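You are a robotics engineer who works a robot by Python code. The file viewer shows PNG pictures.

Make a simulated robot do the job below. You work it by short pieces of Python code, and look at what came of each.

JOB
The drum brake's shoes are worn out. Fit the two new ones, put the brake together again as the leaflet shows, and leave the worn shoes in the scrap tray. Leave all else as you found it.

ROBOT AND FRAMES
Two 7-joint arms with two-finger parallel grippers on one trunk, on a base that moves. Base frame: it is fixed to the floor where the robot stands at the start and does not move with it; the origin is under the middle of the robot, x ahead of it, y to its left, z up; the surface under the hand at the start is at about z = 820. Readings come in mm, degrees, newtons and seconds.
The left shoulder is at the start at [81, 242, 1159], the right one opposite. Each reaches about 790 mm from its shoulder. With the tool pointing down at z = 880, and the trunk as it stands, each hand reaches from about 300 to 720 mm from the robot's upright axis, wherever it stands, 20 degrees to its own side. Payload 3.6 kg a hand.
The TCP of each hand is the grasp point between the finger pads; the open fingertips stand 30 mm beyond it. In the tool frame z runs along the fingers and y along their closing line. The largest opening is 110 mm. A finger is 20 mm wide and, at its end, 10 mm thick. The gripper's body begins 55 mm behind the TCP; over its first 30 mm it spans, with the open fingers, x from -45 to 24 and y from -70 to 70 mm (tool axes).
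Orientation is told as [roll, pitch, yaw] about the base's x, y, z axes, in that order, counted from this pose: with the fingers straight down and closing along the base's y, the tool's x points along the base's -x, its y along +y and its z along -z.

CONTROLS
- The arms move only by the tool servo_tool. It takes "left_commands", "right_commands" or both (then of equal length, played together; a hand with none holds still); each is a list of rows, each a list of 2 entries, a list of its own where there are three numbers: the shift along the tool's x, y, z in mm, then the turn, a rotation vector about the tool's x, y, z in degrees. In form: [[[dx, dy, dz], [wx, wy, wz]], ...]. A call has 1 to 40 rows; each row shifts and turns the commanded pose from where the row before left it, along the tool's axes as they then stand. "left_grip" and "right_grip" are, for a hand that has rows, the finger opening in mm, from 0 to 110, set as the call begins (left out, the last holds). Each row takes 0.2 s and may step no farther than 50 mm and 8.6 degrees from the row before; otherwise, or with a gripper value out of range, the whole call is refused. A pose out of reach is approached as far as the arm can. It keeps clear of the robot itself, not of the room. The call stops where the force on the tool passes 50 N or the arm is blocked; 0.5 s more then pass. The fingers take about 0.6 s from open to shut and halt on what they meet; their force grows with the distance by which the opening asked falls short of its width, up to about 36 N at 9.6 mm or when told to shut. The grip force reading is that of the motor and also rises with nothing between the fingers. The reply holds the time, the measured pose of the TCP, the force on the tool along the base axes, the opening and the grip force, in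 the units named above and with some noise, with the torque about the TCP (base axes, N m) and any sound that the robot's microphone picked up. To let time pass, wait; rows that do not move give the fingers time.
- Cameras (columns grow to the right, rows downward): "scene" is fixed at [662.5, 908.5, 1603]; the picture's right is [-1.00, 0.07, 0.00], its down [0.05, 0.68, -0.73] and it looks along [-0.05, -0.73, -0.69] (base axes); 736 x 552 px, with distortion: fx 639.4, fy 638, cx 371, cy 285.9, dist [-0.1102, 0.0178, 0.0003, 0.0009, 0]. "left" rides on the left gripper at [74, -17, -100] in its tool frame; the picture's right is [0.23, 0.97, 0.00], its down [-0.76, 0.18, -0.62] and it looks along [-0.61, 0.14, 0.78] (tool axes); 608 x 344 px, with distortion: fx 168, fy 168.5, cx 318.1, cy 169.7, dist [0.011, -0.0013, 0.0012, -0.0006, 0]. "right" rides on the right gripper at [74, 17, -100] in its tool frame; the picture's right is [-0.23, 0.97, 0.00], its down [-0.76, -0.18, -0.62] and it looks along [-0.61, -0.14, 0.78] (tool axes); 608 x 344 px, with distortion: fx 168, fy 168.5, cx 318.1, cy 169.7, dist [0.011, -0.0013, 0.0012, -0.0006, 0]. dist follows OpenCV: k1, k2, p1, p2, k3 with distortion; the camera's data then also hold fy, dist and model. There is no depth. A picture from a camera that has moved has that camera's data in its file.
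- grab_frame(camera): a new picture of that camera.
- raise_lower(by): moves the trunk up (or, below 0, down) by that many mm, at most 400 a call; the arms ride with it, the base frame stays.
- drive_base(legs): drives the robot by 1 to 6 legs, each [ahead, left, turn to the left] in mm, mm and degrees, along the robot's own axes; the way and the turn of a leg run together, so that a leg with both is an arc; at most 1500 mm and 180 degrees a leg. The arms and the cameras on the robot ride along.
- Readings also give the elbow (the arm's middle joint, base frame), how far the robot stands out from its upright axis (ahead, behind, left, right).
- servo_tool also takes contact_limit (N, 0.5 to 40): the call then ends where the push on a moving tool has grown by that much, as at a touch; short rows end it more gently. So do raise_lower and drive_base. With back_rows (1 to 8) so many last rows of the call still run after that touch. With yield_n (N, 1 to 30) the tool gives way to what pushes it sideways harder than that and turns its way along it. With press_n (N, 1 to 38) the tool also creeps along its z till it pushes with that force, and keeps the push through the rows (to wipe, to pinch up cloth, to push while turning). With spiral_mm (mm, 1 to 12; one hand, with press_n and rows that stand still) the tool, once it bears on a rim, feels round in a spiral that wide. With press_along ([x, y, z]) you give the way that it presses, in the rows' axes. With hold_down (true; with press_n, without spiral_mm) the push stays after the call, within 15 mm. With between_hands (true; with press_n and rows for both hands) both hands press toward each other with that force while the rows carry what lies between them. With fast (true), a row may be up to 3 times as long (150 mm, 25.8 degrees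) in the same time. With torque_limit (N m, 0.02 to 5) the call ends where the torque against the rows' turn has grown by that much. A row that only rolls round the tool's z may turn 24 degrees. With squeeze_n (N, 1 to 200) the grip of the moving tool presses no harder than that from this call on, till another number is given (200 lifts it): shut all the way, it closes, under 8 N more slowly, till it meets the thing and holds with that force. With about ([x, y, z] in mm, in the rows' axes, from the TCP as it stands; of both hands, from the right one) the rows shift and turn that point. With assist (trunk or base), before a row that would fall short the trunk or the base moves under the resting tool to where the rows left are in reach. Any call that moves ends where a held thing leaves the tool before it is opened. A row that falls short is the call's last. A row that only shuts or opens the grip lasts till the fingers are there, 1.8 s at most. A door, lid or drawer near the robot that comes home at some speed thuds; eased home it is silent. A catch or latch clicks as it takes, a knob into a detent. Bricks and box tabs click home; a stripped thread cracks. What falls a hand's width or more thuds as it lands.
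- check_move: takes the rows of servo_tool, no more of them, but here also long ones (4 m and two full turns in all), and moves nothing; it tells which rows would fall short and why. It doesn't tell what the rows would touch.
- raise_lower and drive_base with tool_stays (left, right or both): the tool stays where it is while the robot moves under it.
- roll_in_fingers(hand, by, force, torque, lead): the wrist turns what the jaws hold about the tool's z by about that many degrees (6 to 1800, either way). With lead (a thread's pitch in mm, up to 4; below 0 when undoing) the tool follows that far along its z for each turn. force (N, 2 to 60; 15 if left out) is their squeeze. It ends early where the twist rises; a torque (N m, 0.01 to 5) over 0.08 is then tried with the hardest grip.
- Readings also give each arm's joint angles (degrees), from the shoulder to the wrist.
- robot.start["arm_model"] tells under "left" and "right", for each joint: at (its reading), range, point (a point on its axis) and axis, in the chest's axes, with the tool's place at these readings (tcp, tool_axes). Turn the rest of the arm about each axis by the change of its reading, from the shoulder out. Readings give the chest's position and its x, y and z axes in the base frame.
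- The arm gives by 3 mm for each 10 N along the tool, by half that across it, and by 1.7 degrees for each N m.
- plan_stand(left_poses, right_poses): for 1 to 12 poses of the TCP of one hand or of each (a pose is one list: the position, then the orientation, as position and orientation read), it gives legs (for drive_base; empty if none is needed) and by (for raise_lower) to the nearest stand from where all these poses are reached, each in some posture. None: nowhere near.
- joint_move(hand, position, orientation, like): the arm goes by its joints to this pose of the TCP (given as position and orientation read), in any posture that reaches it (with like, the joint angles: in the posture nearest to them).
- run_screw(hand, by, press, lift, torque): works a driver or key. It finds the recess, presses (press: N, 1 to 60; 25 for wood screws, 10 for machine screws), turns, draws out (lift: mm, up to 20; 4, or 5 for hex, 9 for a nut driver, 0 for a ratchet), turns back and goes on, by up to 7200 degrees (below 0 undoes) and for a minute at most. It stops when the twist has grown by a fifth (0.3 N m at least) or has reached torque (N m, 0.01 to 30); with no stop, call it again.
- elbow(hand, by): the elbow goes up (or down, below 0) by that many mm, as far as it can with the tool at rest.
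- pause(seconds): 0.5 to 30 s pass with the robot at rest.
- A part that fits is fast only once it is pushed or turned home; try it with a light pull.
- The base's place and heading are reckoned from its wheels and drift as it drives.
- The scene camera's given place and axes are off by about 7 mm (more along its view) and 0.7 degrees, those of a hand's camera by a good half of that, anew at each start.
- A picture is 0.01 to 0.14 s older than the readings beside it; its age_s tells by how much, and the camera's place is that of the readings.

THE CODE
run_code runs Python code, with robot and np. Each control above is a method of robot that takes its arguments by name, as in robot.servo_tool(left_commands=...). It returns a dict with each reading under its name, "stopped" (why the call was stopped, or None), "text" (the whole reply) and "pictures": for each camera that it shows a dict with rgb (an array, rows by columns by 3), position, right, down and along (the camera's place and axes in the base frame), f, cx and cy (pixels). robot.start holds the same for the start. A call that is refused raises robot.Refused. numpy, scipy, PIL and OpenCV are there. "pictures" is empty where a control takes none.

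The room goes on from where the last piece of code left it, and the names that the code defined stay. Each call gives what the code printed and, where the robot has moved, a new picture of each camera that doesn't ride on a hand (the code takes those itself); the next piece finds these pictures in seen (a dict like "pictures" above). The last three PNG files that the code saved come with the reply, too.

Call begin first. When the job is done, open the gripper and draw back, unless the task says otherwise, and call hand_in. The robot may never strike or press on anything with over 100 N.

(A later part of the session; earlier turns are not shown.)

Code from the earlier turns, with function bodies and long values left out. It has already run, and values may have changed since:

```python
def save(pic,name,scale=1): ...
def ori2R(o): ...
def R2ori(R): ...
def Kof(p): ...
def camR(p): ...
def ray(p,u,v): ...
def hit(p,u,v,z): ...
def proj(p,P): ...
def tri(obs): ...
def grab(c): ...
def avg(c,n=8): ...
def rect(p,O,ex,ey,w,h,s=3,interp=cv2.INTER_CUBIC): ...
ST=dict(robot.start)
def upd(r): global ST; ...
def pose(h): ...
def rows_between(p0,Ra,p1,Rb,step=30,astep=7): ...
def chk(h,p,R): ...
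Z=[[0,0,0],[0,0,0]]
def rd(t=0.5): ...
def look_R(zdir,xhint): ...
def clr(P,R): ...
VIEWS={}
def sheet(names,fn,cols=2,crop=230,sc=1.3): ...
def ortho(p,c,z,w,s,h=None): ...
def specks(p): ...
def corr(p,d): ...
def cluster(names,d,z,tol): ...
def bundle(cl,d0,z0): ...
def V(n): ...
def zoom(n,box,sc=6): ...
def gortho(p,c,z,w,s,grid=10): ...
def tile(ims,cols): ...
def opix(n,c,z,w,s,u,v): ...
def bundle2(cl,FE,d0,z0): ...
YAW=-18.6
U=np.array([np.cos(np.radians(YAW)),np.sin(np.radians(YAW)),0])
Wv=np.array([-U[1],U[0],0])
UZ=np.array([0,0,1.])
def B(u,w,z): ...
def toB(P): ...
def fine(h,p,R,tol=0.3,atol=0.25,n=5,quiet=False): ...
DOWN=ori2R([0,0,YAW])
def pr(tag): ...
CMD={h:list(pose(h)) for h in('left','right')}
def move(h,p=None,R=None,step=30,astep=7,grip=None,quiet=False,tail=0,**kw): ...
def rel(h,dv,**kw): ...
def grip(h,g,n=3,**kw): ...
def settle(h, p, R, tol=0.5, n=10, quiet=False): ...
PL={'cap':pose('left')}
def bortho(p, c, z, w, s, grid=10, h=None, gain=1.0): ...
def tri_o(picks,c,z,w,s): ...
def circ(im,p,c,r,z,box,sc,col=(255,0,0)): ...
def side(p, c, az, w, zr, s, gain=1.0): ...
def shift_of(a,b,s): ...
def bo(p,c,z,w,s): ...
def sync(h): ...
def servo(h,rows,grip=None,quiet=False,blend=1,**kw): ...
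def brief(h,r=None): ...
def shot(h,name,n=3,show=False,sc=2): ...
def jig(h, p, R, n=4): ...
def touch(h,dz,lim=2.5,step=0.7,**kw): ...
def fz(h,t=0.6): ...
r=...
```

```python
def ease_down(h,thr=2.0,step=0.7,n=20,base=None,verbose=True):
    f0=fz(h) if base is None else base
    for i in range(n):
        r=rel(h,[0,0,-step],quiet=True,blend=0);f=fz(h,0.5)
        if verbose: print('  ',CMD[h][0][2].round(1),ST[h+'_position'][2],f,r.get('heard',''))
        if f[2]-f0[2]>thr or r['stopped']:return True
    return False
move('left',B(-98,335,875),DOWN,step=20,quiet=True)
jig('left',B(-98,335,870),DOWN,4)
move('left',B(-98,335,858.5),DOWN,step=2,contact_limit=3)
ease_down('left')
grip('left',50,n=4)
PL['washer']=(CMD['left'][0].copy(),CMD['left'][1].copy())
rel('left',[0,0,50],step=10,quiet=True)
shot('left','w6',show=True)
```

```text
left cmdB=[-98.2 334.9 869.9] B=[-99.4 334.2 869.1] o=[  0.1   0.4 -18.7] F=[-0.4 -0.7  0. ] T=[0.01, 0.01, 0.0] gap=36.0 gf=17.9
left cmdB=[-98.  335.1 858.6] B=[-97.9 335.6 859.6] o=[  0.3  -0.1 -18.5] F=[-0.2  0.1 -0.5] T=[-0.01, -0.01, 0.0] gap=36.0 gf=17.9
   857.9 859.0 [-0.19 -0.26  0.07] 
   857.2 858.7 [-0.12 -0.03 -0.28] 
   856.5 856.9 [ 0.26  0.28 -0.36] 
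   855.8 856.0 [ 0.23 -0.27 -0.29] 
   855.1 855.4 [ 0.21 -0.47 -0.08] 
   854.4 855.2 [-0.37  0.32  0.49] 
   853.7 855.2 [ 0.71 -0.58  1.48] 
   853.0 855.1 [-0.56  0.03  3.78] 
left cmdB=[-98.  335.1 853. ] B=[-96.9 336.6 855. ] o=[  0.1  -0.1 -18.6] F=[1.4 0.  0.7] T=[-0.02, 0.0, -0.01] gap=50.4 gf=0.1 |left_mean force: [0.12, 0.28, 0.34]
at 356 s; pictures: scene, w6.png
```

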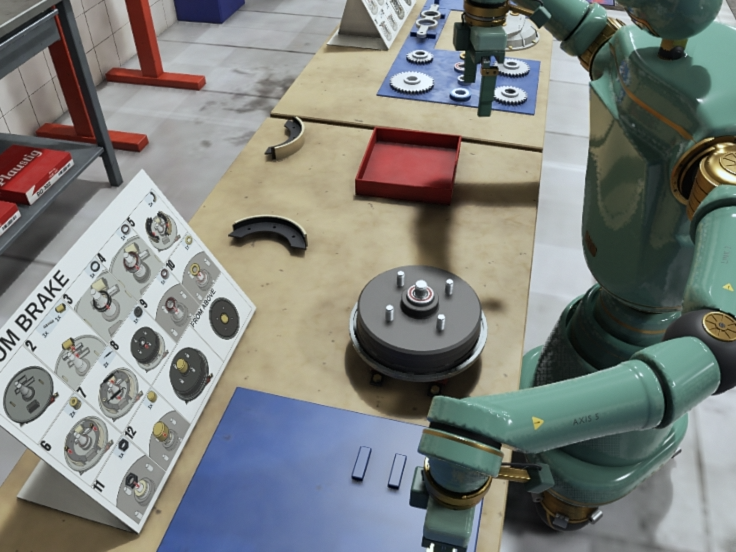

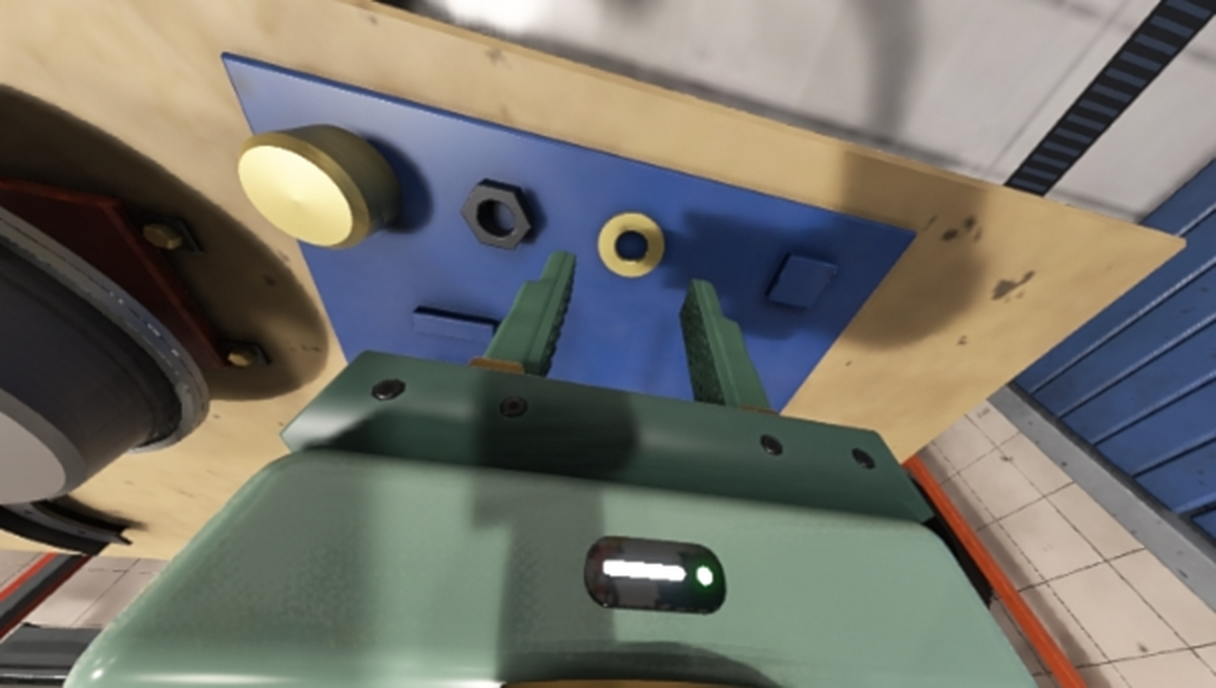

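```python
move('left',B(-98,335,1020),DOWN,quiet=True)
move('left',B(0,0,1020),DOWN,quiet=True,grip=52)
jig('left',B(0,0,1000),DOWN,6)
shot('left','b0')
move('left',B(0,0,964),DOWN,step=3,contact_limit=4,tail=1)
grip('left',0,n=8,squeeze_n=200)
shot('left','b1')
for i in range(5):
    r=rel('left',[0,0,1.5],blend=0,tail=2)
    if r['stopped'] or ST['left_ft_force'][2]<-20:break
shot('left','b2')
save(np.hstack([zoom('b1',(260,90,380,190),6),zoom('b2',(260,90,380,190),6)]),'o.png')
```

```text
left cmdB=[   0.2   -0.  1000. ] B=[   1.5   -0.  1000.2] o=[  0.1  -0.1 -18.6] F=[0.6 0.4 0.3] T=[-0.01, 0.01, 0.0] gap=52.2 gf=0.1
left cmdB=[  0.   0. 964.] B=[  0.3   0.  963.6] o=[  0.1  -0.1 -18.6] F=[-0.4  0.1  0.8] T=[-0.01, 0.03, -0.01] gap=52.2 gf=0.2
left cmdB=[  0.   0. 964.] B=[  0.5   0.5 963.5] o=[  0.1   0.3 -18.5] F=[-0.1  2.9  1.8] T=[0.08, 0.0, 0.0] gap=39.2 gf=35.5 |left_mean force: [-0.46, 2.33, 1.7]
left cmdB=[  0.    0.  965.5] B=[  0.3   0.5 964.1] o=[  0.    0.3 -18.5] F=[ 0.7  2.4 -1.3] T=[0.08, 0.01, 0.01] gap=39.2 gf=35.5 |left_mean force: [0.87, 2.12, -1.62]
left cmdB=[  0.   0. 967.] B=[  0.9   1.  965.4] o=[  0.    0.3 -18.5] F=[ 2.4  2.5 -1.6] T=[0.1, -0.05, 0.03] gap=39.2 gf=36.2 |left_mean force: [1.17, 2.11, -1.26]
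left cmdB=[  0.    0.  968.5] B=[ -0.4   1.  966.6] o=[  0.    0.3 -18.5] F=[ 1.   2.9 -1.9] T=[0.08, -0.05, 0.0] gap=39.2 gf=35.8 |left_mean force: [1.64, 2.34, -1.75]
left cmdB=[  0.   0. 970.] B=[  0.4   1.3 969.9] o=[  0.    0.3 -18.5] F=[ 1.7  2.1 -1.9] T=[0.09, -0.04, -0.01] gap=39.2 gf=36.3 |left_mean force: [2.22, 2.44, -1.62]
left cmdB=[  0.    0.  971.5] B=[ -0.2   1.1 970.1] o=[  0.    0.3 -18.5] F=[ 2.6  2.3 -1.3] T=[0.09, -0.04, 0.01] gap=39.2 gf=35.9 |left_mean force: [0.82, 2.53, -1.61]
at 375 s; pictures: scene, o.png
```

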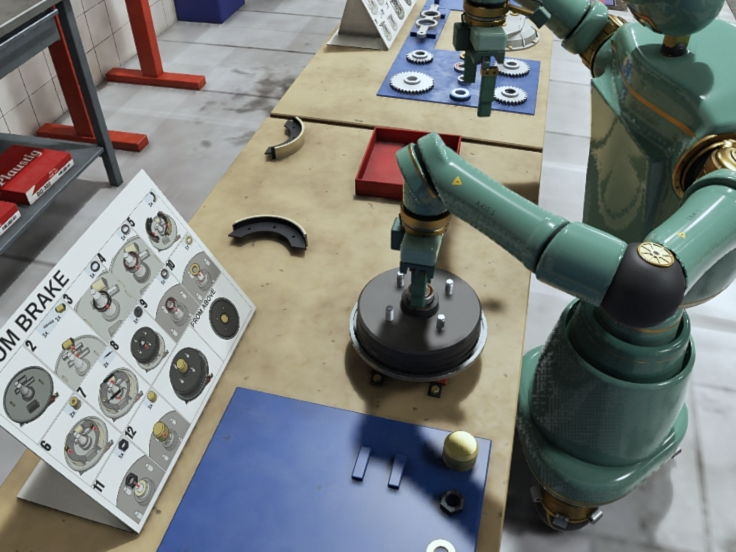

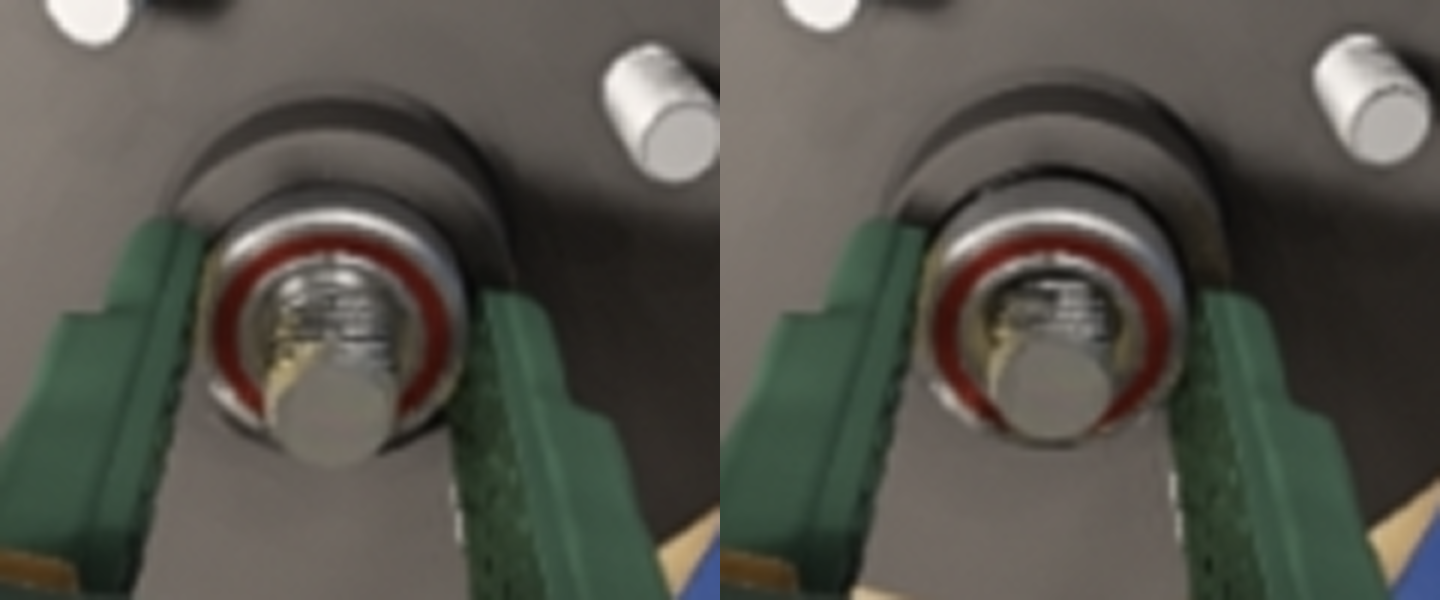

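```python
r=move('left',B(0,0.4,1000),DOWN,step=2,contact_limit=8)
if not r['stopped']:
    move('left',B(0,0.4,1025),DOWN,step=10,quiet=True)
    shot('left','b3')
    move('left',B(-35,312,1000),DOWN,step=20,quiet=True)
    move('left',B(-35,312,885),DOWN,step=20,quiet=True)
    jig('left',B(-35,312,880),DOWN,4)
    touch('left',-26,lim=3,step=1.0)
    ease_down('left')
    shot('left','b4')
    save(np.hstack([zoom('b3',(260,90,380,190),6),zoom('b4',(260,90,380,190),6)]),'o.png')
```

```text
left cmdB=[  0.1   0.3 999.8] B=[  0.9  -0.1 998.2] o=[ -0.2   0.2 -18.7] F=[-0.8 -0.6 -0.9] T=[0.03, -0.01, -0.03] gap=39.2 gf=36.4
left cmdB=[-35.  311.9 879.9] B=[-35.2 311.5 879.3] o=[ -0.2  -0.3 -18.6] F=[-0.3  0.  -0.3] T=[-0.02, -0.03, -0.01] gap=39.2 gf=35.6
left cmdB=[-35.  311.9 861.9] B=[-34.4 311.9 861.9] o=[ -0.1  -0.3 -18.6] F=[ 0.1  1.  -1.4] T=[0.03, 0.0, 0.04] gap=39.2 gf=36.0 STOP:stopped in row 22 (left hand): the force on the tool changed by as much as was asked; the commanded pose now l
   861.2 861.9 [ 1.1  -0.36  1.51]
at 394 s; pictures: scene, o.png
```

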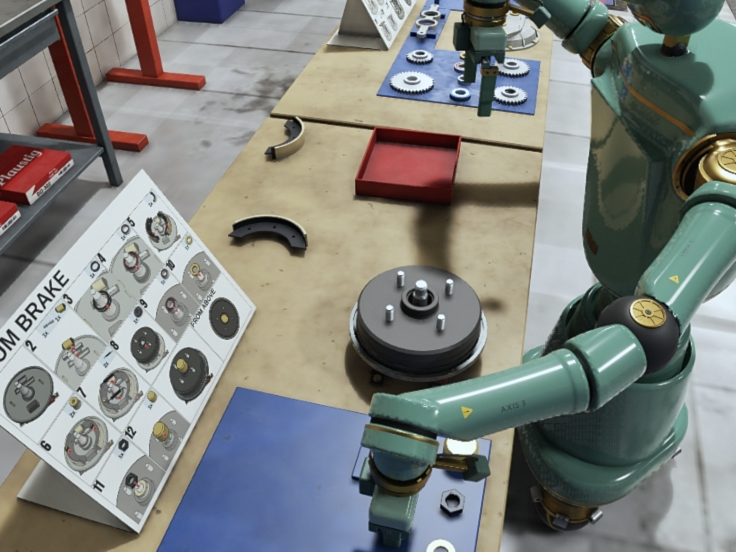

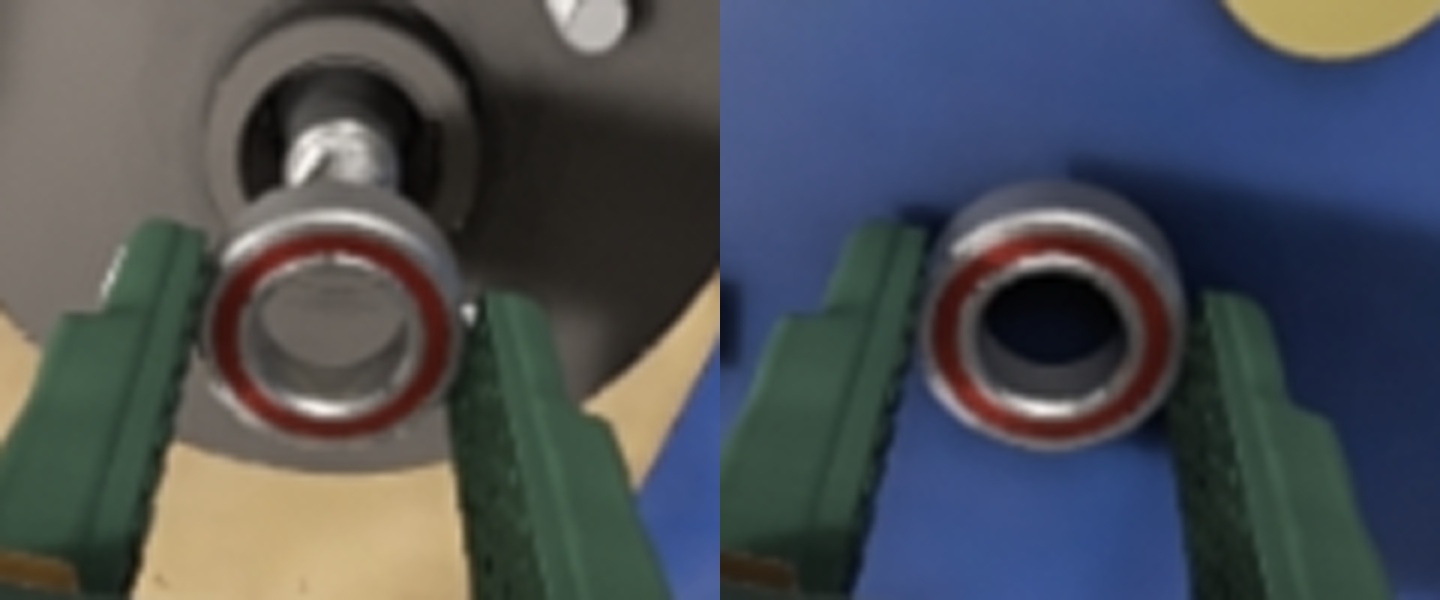

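```python
grip('left',54,n=4)
PL['bearing']=(CMD['left'][0].copy(),CMD['left'][1].copy())
rel('left',[0,0,60],step=15,quiet=True)
sync('right')
chk('right',[380,-360,1100],[0,0,YAW])
move('right',[380,-360,1100],[0,0,YAW])
move('left',B(-35,300,1020),DOWN,quiet=True)
move('left',B(0,0,1020),DOWN,quiet=True,grip=46)
jig('left',B(0,0.4,1000),DOWN,6)
shot('left','d0')
move('left',B(0,0.4,966),DOWN,step=3,contact_limit=4)
ease_down('left',thr=2.5)
rel('left',[0,0,4],blend=0,quiet=True);grip('left',70,quiet=True)
move('left',B(0,0.4,952),DOWN,step=2,contact_limit=4)
ease_down('left',thr=2.5)
rel('left',[0,0,2],blend=0,tail=2)
```

```text
left cmdB=[-35.  311.9 861.2] B=[-34.3 313.3 860.8] o=[ -0.1  -0.3 -18.6] F=[-0.6 -0.5 -0.3] T=[-0.01, -0.01, -0.03] gap=54.0 gf=0.1 |left_mean force: [-0.08, -0.46, 0.77]
every row is in reach
right cmdB=[  46.2 -616.3 1100.5] B=[  45.9 -616.7 1100.9] o=[  0.   -0.1 -18.6] F=[-0.6  0.5 -0.2] T=[0.01, -0.01, 0.02] gap=110.0 gf=0.1
left cmdB=[   0.1    0.5 1000.1] B=[   1.2    1.  1000.6] o=[  0.   -0.1 -18.6] F=[ 0.  -0.3 -0.3] T=[0.0, -0.01, -0.01] gap=46.2 gf=0.1
left cmdB=[ -0.    0.5 966. ] B=[ -0.3   0.9 965.7] o=[  0.   -0.1 -18.6] F=[-0.3  0.1 -0.3] T=[-0.01, 0.01, -0.01] gap=46.2 gf=0.1
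   965.3 965.3 [ 0.07 -0.1   0.52] 
   964.6 965.5 [ 0.25 -0.23  0.4 ] 
   963.9 963.9 [-0.21 -0.28  0.27] 
   963.2 963.0 [ 0.24 -0.23  0.18] 
   962.5 963.1 [ 0.1  -0.51 -0.1 ] 
   961.8 963.0 [ 0.73 -0.37  1.47] 
   961.1 963.0 [2.06 0.69 3.9 ] 
left cmdB=[  0.2   0.3 952. ] B=[  1.6  -0.5 951.9] o=[  0.    0.  -18.6] F=[-0.2  0.1  0.3] T=[-0.06, 0.03, -0.03] gap=70.3 gf=0.0
   951.3 949.5 [-0.12  0.28  0.22] 
   950.6 950.4 [-0.13 -0.18 -0.16] 
   949.9 950.5 [-0.26 -0.18 -0.3 ] 
   949.2 950.5 [0.14 0.08 0.4 ] 
   948.5 948.6 [-0.26  0.22  0.27] 
   947.8 948.8 [-0.04 -0.06 -0.02] 
   947.1 948.0 [0.24 0.38 0.19] 
   946.4 948.0 [ 0.05 -0.12 -0.32] 
   945.7 945.4 [ 0.13 -0.44  0.37] 
   945.0 945.1 [0.44 0.04 0.33] 
   944.3 945.1 [-0.88  0.69  1.54] 
   943.6 945.1 [-1.08  0.42  3.91] 
left cmdB=[  0.2   0.3 945.6] B=[  0.7  -0.6 946.3] o=[  0.    0.  -18.6] F=[-2.3  0.   0.7] T=[0.0, 0.04, 0.0] gap=70.2 gf=0.0 |left_mean force: [-0.82, -0.01, 1.7]
at 435 s; pictures: scene
```

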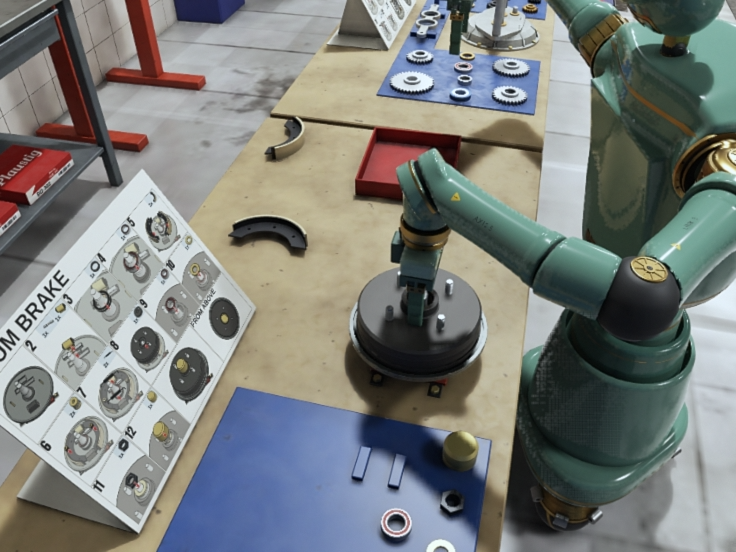

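```python
move('left',B(0,0.4,946.8),DOWN,blend=0,tail=2)
grip('left',0,n=6,squeeze_n=200)
shot('left','d1')
for i in range(8):
    r=rel('left',[0,0,2],blend=0,tail=2,step=1)
    if r['stopped'] or ST['left_ft_force'][2]<-42:break
shot('left','d2')
sheet(['d1','d2'],'sheet.png',cols=1,sc=2,crop=210)
```

```text
left cmdB=[  0.    0.4 946.8] B=[  0.5   0.1 946.5] o=[  0.   -0.1 -18.6] F=[-0.3  0.  -0.2] T=[-0.03, 0.0, 0.02] gap=70.3 gf=0.0 |left_mean force: [0.01, 0.25, -0.09]
left cmdB=[  0.    0.4 946.8] B=[  0.3   0.4 947. ] o=[  0.    0.  -18.6] F=[-1.5 -0.2  0.6] T=[-0.02, 0.02, -0.03] gap=55.8 gf=35.9 |left_mean force: [-0.78, 0.13, 0.59]
left cmdB=[  0.    0.4 948.8] B=[  0.4   0.4 947. ] o=[  0.    0.  -18.6] F=[-1.4 -0.4 -3.9] T=[-0.01, 0.0, 0.02] gap=55.8 gf=36.4 |left_mean force: [-1.71, -0.87, -4.04]
left cmdB=[  0.    0.4 950.8] B=[  0.4   0.4 947. ] o=[  0.    0.  -18.6] F=[ -0.4  -1.5 -10.4] T=[-0.05, -0.01, -0.02] gap=55.8 gf=36.4 |left_mean force: [-0.7, -1.37, -9.94]
left cmdB=[  0.    0.4 952.8] B=[  0.5   0.4 946.8] o=[  0.    0.  -18.6] F=[ -0.9  -1.3 -16.5] T=[-0.07, -0.06, 0.01] gap=55.8 gf=36.3 |left_mean force: [-1.09, -2.01, -16.1]
left cmdB=[  0.    0.4 954.8] B=[  0.7   0.5 946.8] o=[ -0.1   0.1 -18.6] F=[ -1.3  -1.5 -21.8] T=[-0.05, -0.02, 0.02] gap=55.8 gf=36.1 |left_mean force: [-1.77, -2.1, -20.76]
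left cmdB=[  0.    0.4 956.8] B=[  1.3   1.  947. ] o=[  0.1   0.2 -18.6] F=[ -2.6  -0.1 -27.1] T=[0.01, 0.05, 0.01] gap=55.8 gf=35.8 |left_mean force: [-1.64, -0.44, -26.64]
left cmdB=[  0.    0.4 958.8] B=[  1.7   0.7 951.3] o=[  0.    0.1 -18.6] F=[  0.6   0.5 -24.8] T=[0.03, 0.01, -0.02] gap=55.9 gf=36.2 |left_mean force: [0.18, 0.16, -25.21]
left cmdB=[  0.    0.4 960.8] B=[  1.7   0.7 952.9] o=[  0.    0.1 -18.6] F=[  0.4   0.1 -23.9] T=[-0.01, -0.01, -0.04] gap=55.9 gf=35.9 |left_mean force: [0.57, 0.3, -22.65]
left cmdB=[  0.    0.4 962.8] B=[  1.1   1.8 955.5] o=[ -0.1   0.2 -18.6] F=[ -2.   -0.7 -23.1] T=[-0.04, 0.08, 0.02] gap=56.0 gf=36.0 |left_mean force: [-1.48, -1.04, -23.08]
at 445 s; pictures: scene, sheet.png
```

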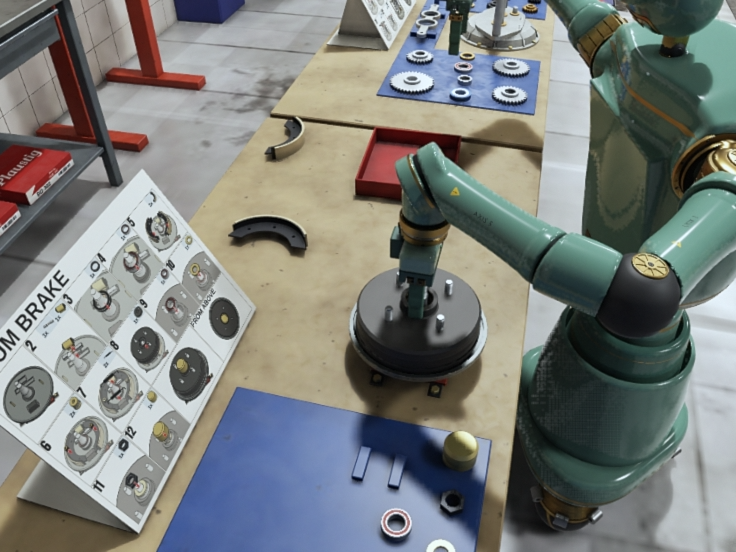

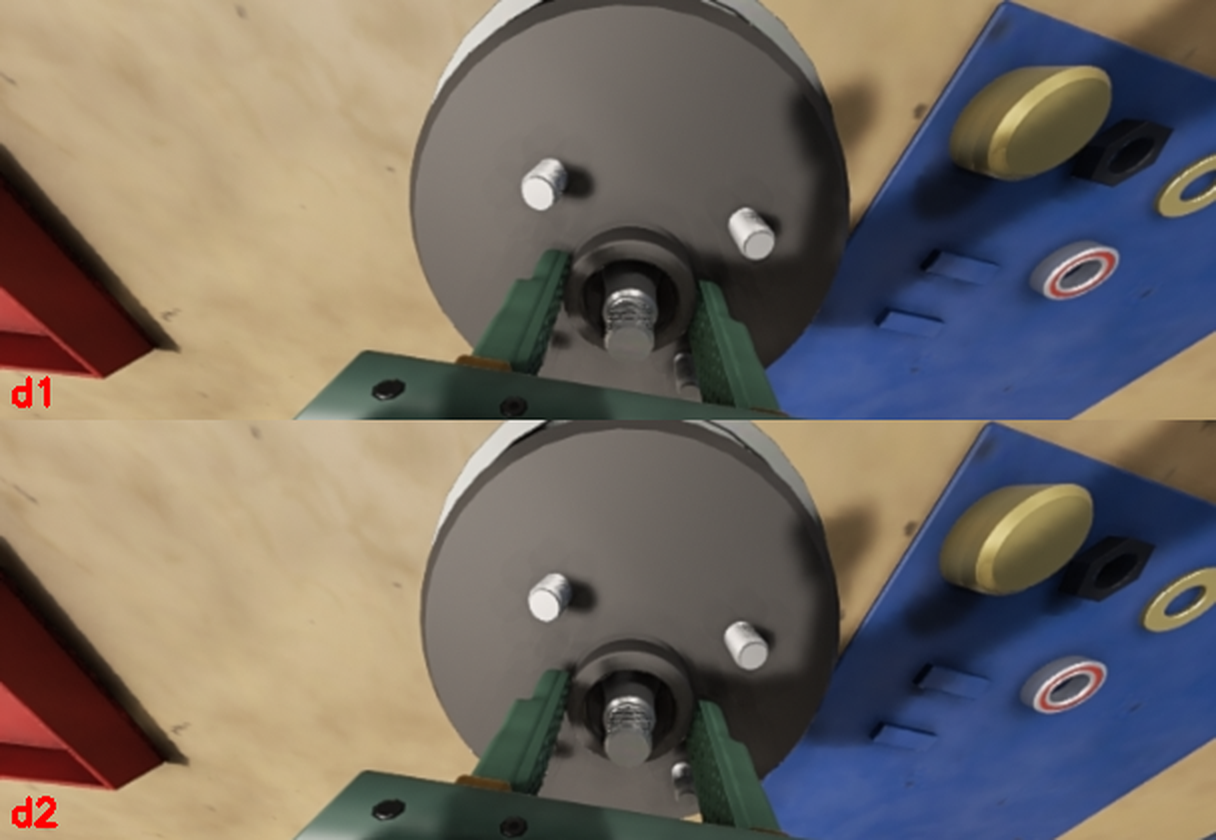

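```python
for n in ['d0','d1','d2']:
    p=V(n);print(n,toB(VIEWS[n]['tcp']))
save(tile([bortho(V(n),(-15,0),938,110,5) for n in ['d0','d1','d2']],3),'o.png')
brief('left',rd(1))
```

```text
d0 [   0.33    0.59 1000.32]
d1 [  0.08   0.43 947.02]
d2 [  1.46   1.88 955.89]
left cmdB=[  0.    0.4 962.8] B=[  1.2   2.1 955.5] o=[ -0.1   0.2 -18.6] F=[ -2.1  -1.7 -23.1] T=[0.01, 0.07, -0.04] gap=56.0 gf=36.4 |left_mean force: [-1.54, -1.81, -23.33]
at 446 s; pictures: scene, o.png
```

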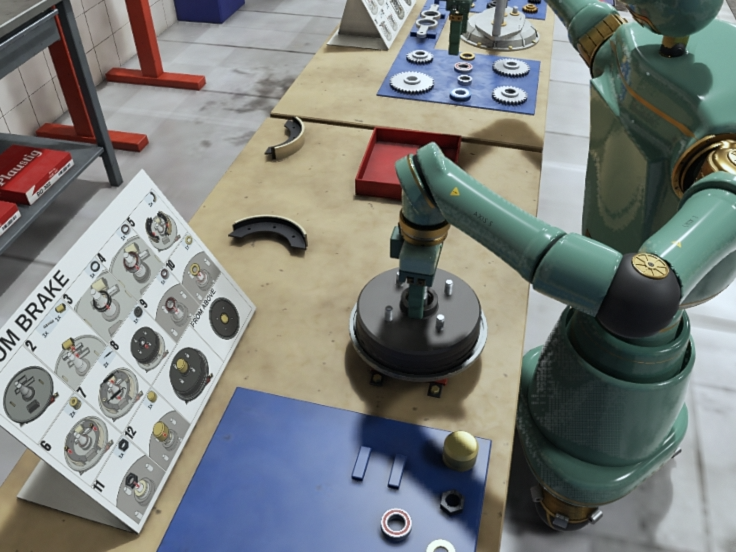

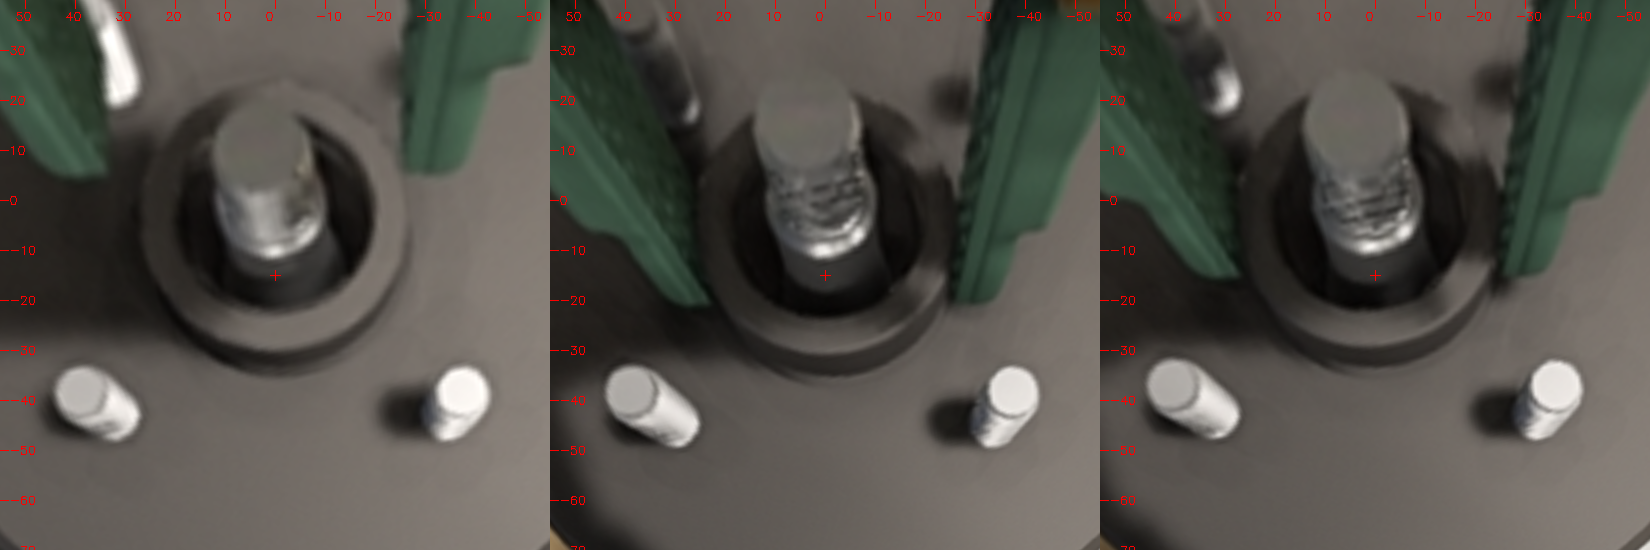

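```python
rel('left',[0,0,-7],blend=0,step=1,tail=2)
grip('left',68,quiet=True)
move('left',B(0,0.4,947),DOWN,step=2,contact_limit=4,tail=1)
grip('left',0,n=6)
for i in range(3):
    r=servo('left',[[[0,0,0],[0,0,-1]]]*3+[Z,Z],blend=0,torque_limit=0.5)
    if r['stopped']:break
shot('left','d3')
move('left',None,DOWN,astep=1.5,blend=0,tail=2)
shot('left','d4')
save(tile([bortho(V(n),(-15,0),938,110,5) for n in ['d1','d3','d4']],3),'o.png')
```

```text
left cmdB=[  0.    0.4 955.8] B=[  1.    1.8 955.5] o=[  0.1  -0.1 -18.5] F=[ 1.1  3.  -3.6] T=[0.01, 0.05, 0.05] gap=56.0 gf=35.9 |left_mean force: [1.94, 3.35, -3.92]
left cmdB=[ -0.1   0.3 946.9] B=[ -0.6  -0.  946.3] o=[  0.    0.  -18.5] F=[ 0.7 -0.2 -0.4] T=[0.02, -0.01, 0.02] gap=67.7 gf=0.0
left cmdB=[ -0.1   0.3 946.9] B=[ -0.8   0.3 946. ] o=[  0.1   0.  -18.5] F=[ 0.9  1.5 -0.7] T=[-0.08, -0.06, -0.04] gap=56.1 gf=36.1 |left_mean force: [0.33, 0.38, -0.08]
left cmdB=[ -0.1   0.3 946.9] B=[ -0.2   1.2 945.9] o=[  0.    0.  -15.8] F=[ 0.5 -0.5  0. ] T=[-0.05, -0.03, -0.08] gap=56.1 gf=35.3 |left_mean force: [0.12, 0.34, -0.14]
left cmdB=[ -0.1   0.3 946.9] B=[ -0.1   1.1 946. ] o=[  0.    0.1 -12.7] F=[-0.4 -1.9 -3.4] T=[-0.02, -0.04, -0.08] gap=56.1 gf=36.3 |left_mean force: [0.52, -0.89, -3.68]
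left cmdB=[ -0.1   0.3 946.9] B=[ -0.    0.9 946. ] o=[ 0.   0.1 -9.7] F=[-0.3 -0.2 -3.7] T=[0.01, -0.05, -0.1] gap=56.1 gf=36.6 |left_mean force: [-1.24, 0.46, -3.45]
left cmdB=[ -0.1   0.3 946.9] B=[  0.2   1.4 946. ] o=[  0.    0.2 -18.3] F=[ 1.2 -0.5 -2.6] T=[0.01, 0.0, 0.04] gap=56.1 gf=36.2 |left_mean force: [0.24, -0.41, -3.56]
at 460 s; pictures: scene, o.png
```

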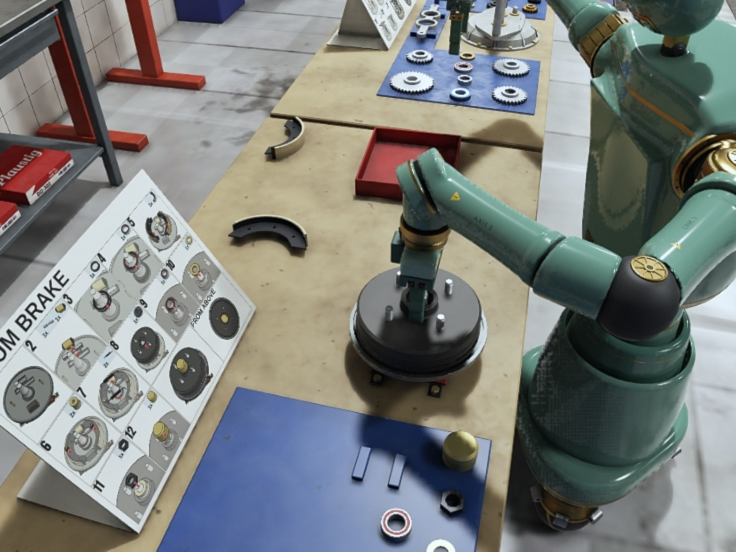

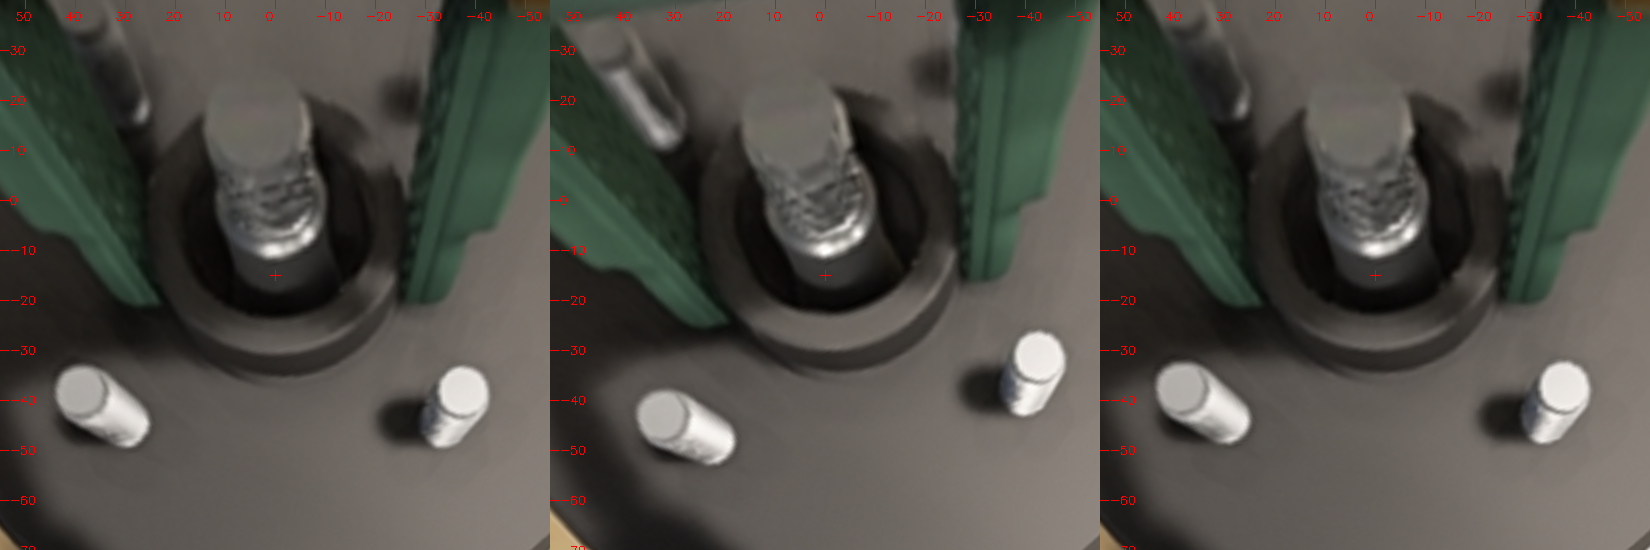

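```python
grip('left',70,quiet=True)
move('left',B(0,0.4,1020),DOWN,step=10)
def tiltR(az,tilt,flip=False):
    # az: bench direction in which the hand leans; tool x points that way (or the other, flip)
    o=U*np.cos(np.radians(az))+Wv*np.sin(np.radians(az));t=np.radians(tilt)
    z=-np.cos(t)*UZ-np.sin(t)*o
    return look_R(z,-o if flip else o)
RL=tiltR(135,20);RRt=tiltR(-45,20)
print(R2ori(RL),R2ori(RRt))
def stud_pose(az,R,zc=930.,c=(0,0.4)):
    # grip point 12 mm behind the tips, on the stud's axis at height zc
    P=B(c[0]+54*np.cos(np.radians(az)),c[1]+54*np.sin(np.radians(az)),zc)
    return P-R[:,2]*20
for dz in (0,120):
  for c in ((0,0),(10,-255)):
    pl=stud_pose(135,RL,930+dz,c);pr_=stud_pose(-45,RRt,930+dz,c)
    r=robot.plan_stand(left_poses=[[*pl,*R2ori(RL)]],right_poses=[[*pr_,*R2ori(RRt)]]);print(dz,c,r['text'] if r else r)
chk('right',stud_pose(-45,RRt,1050),RRt)
chk('left',stud_pose(135,RL,1050),RL)
```

```text
left cmdB=[  -0.1    0.2 1020.1] B=[  -0.9   -0.9 1020.5] o=[  0.    0.2 -18.3] F=[0.3 0.  0.6] T=[-0.01, 0.0, 0.0] gap=69.9 gf=0.2
[ -0.  -20.  -63.6] [ -0.  -20.  116.4]
0 (0, 0) legs: [[75.0, 150.0, 0.0]]
by: 0.0
0 (10, -255) legs: []
by: 0.0
120 (0, 0) legs: [[75.0, 75.0, 0.0], [0.0, 0.0, 15.0]]
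by: 0.0
120 (10, -255) legs: []
by: 0.0
right hand would fall short: row 3, 4, 5, 6, 7 (row 3: joint 7 at its end (1 is at the shoulder); short by 60.0 mm and 15.0 degrees; no clear posture reaches the last pose from here; it does with the base 100.0 mm ahead and 0.0 to the left; it does with the tool turned by [13.0, -25.0, -10.0] degrees about the base axes; with assist the robot looks for a place from which the rows are in reach)
every row is in reach
at 464 s; pictures: scene
```

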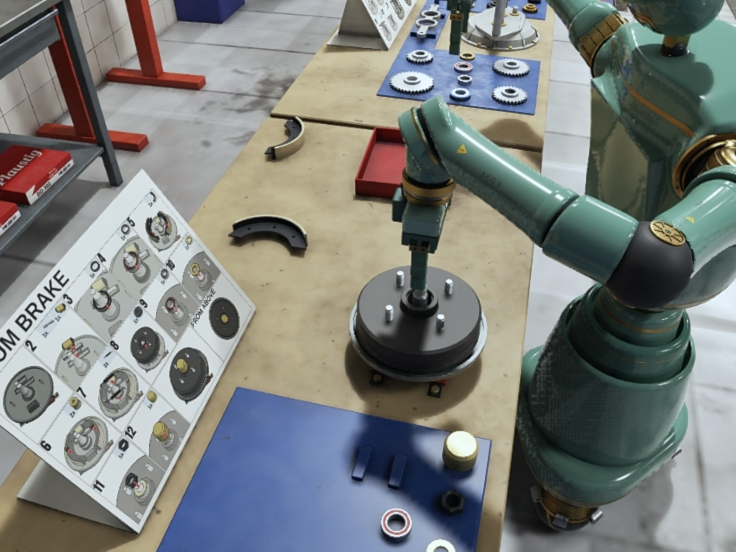

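```python
chk('left',B(-270,30,1000),ori2R([0,0,YAW-25]))
move('left',B(-270,30,1000),ori2R([0,0,YAW-25]))
shot('left','u1',show=True)
move('left',B(-270,30,1000),ori2R([0,-15,YAW-60]))
shot('left','u2',show=True)
```

```text
left hand would fall short: row 3 (row 3: joint 4 at its end (1 is at the shoulder); short by 12.0 mm and 1.0 degrees; the last pose is in reach with the trunk moved by -50.0 mm; with assist the robot looks for a place from which the rows are in reach)
SHORT ['row 10 (row 10: joint 4 at its end (1 is at the shoulder); short by 16.0 mm and 1.0 degrees)'] cmd [ 285.97  353.15 1000.  ] meas [ 301.6  347.8 1002.2]
left cmdB=[-270.   30. 1000.] B=[-253.5   29.9 1002.2] o=[ -0.3   0.  -42.4] F=[ 0.1 -0.1 -0.4] T=[0.02, 0.0, 0.03] gap=69.9 gf=0.1 |left hand out of reach, approached as far as the arm can: row 10 (row 10: joint 4 at its end (1 is at the shoulder); short by 16.0 mm and 1.0 degrees)
left cmdB=[-270.   30. 1000.] B=[-253.4   29.8 1002.3] o=[  0.  -15.3 -77.4] F=[-0.7 -0.1  0.3] T=[-0.02, 0.01, -0.02] gap=69.9 gf=0.0
at 469 s; pictures: scene, u1.png, u2.png
```

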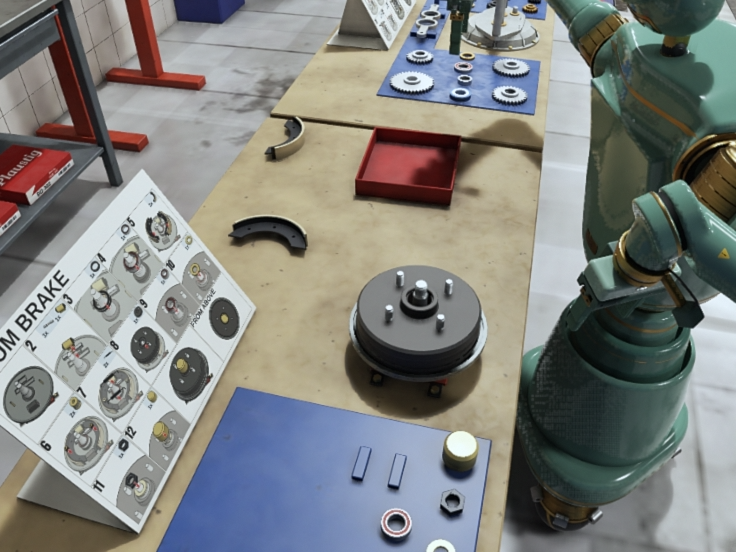

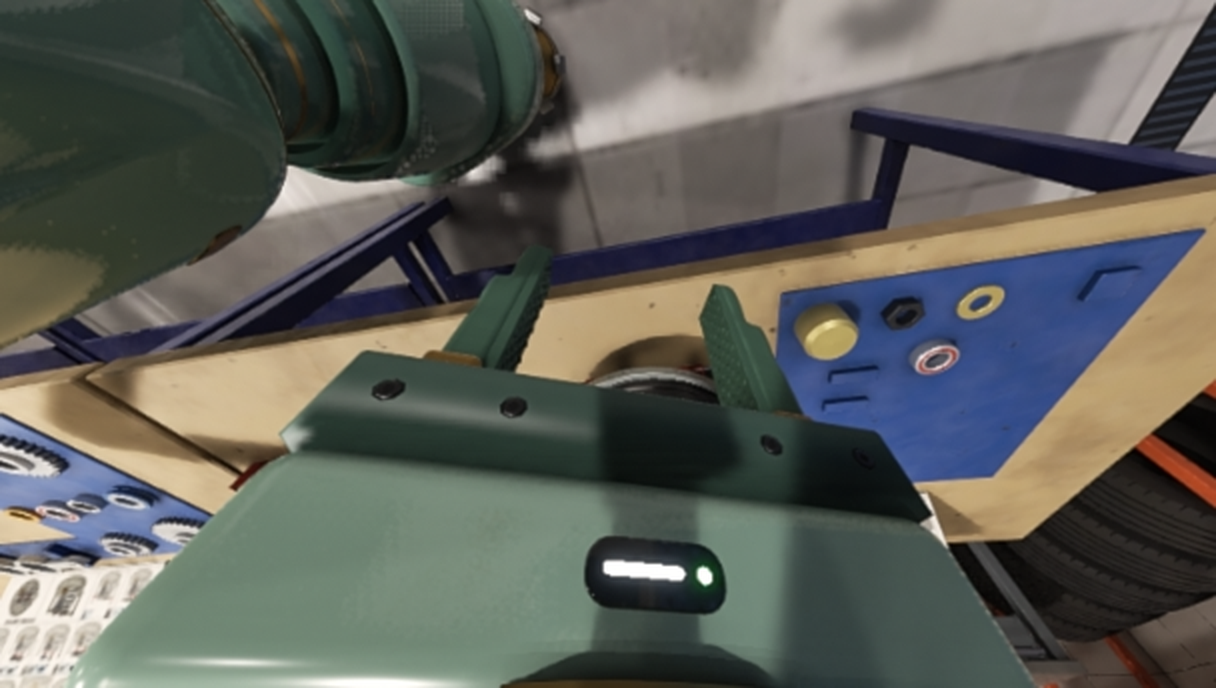

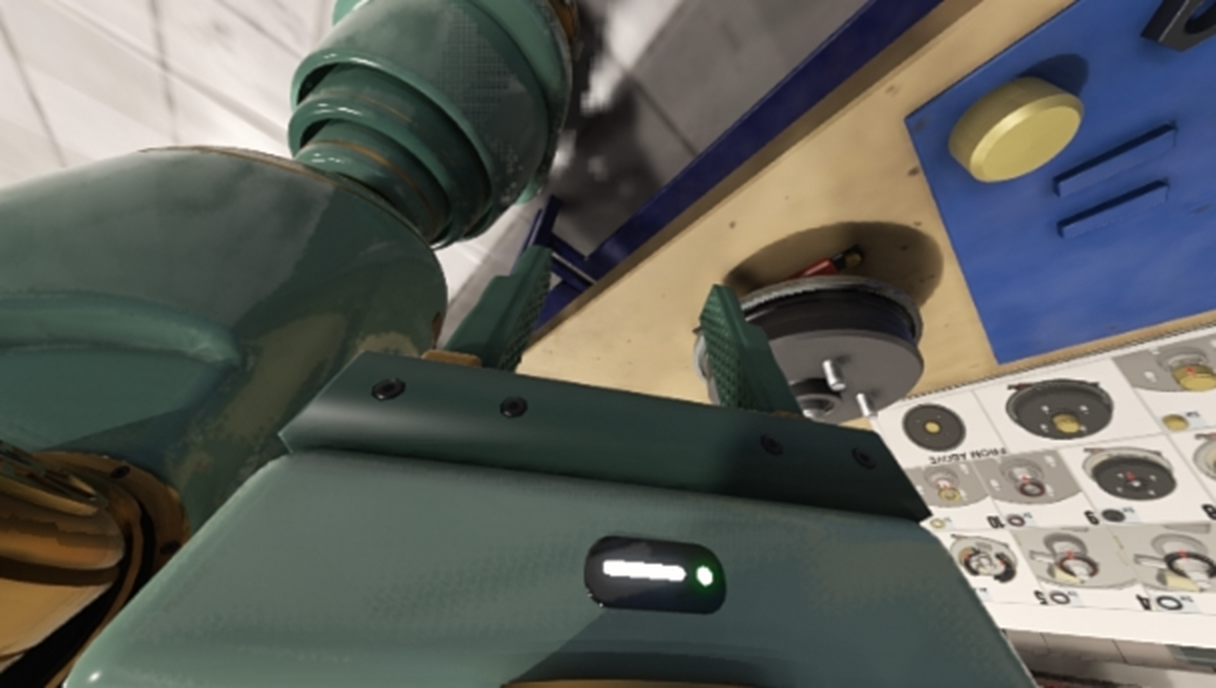

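```python
move('left',B(-150,-30,1060),DOWN)
dv=196*Wv
r=upd(robot.drive_base(legs=[[float(dv[0]),float(dv[1]),0]]));print(r['text']);sync('left');sync('right')
```

```text
left cmdB=[-139.4  -28.4 1060.7] B=[-132.3  -27.3 1061.1] o=[ -0.2   0.1 -17.3] F=[ 0.3  0.5 -0.8] T=[-0.01, 0.03, -0.02] gap=69.9 gf=0.0
t: 472.8
left_position: [460.0, 440.5, 1061.5]
left_orientation: [-0.2, 0.0, -17.3]
left_ft_force: [0.1, 0.5, -0.3]
left_torque: [-0.05, -0.01, 0.06]
left_finger_gap: 69.9
left_grasp_force: 0.0
left_joint angles: [133.3, 60.8, -96.5, 124.5, 155.8, -121.5, 89.2]
left_elbow: [314.8, 684.5, 1197.6]
right_position: [442.7, -174.4, 1101.0]
right_orientation: [0.0, -0.1, -18.6]
right_ft_force: [0.2, -0.4, 0.3]
right_torque: [-0.02, 0.03, 0.01]
right_finger_gap: 110.0
right_grasp_force: 0.0
right_joint angles: [147.3, 75.7, -103.2, 119.6, -121.3, 143.0, -170.6]
right_elbow: [239.7, -351.2, 1179.7]
trunk travel left (down, up): [-228.0, 535.0]
robot x, y, heading: [62.7, 185.5, 0.3]
stands out: [455.0, 316.0, 565.0, 605.0]
chest position: [142.0, 184.2, 1115.2]
chest axes: [[0.9755, 0.0009, -0.2201], [-0.001, 1.0, -0.0007], [0.2201, 0.0009, 0.9755]]
at 473 s; pictures: scene
```

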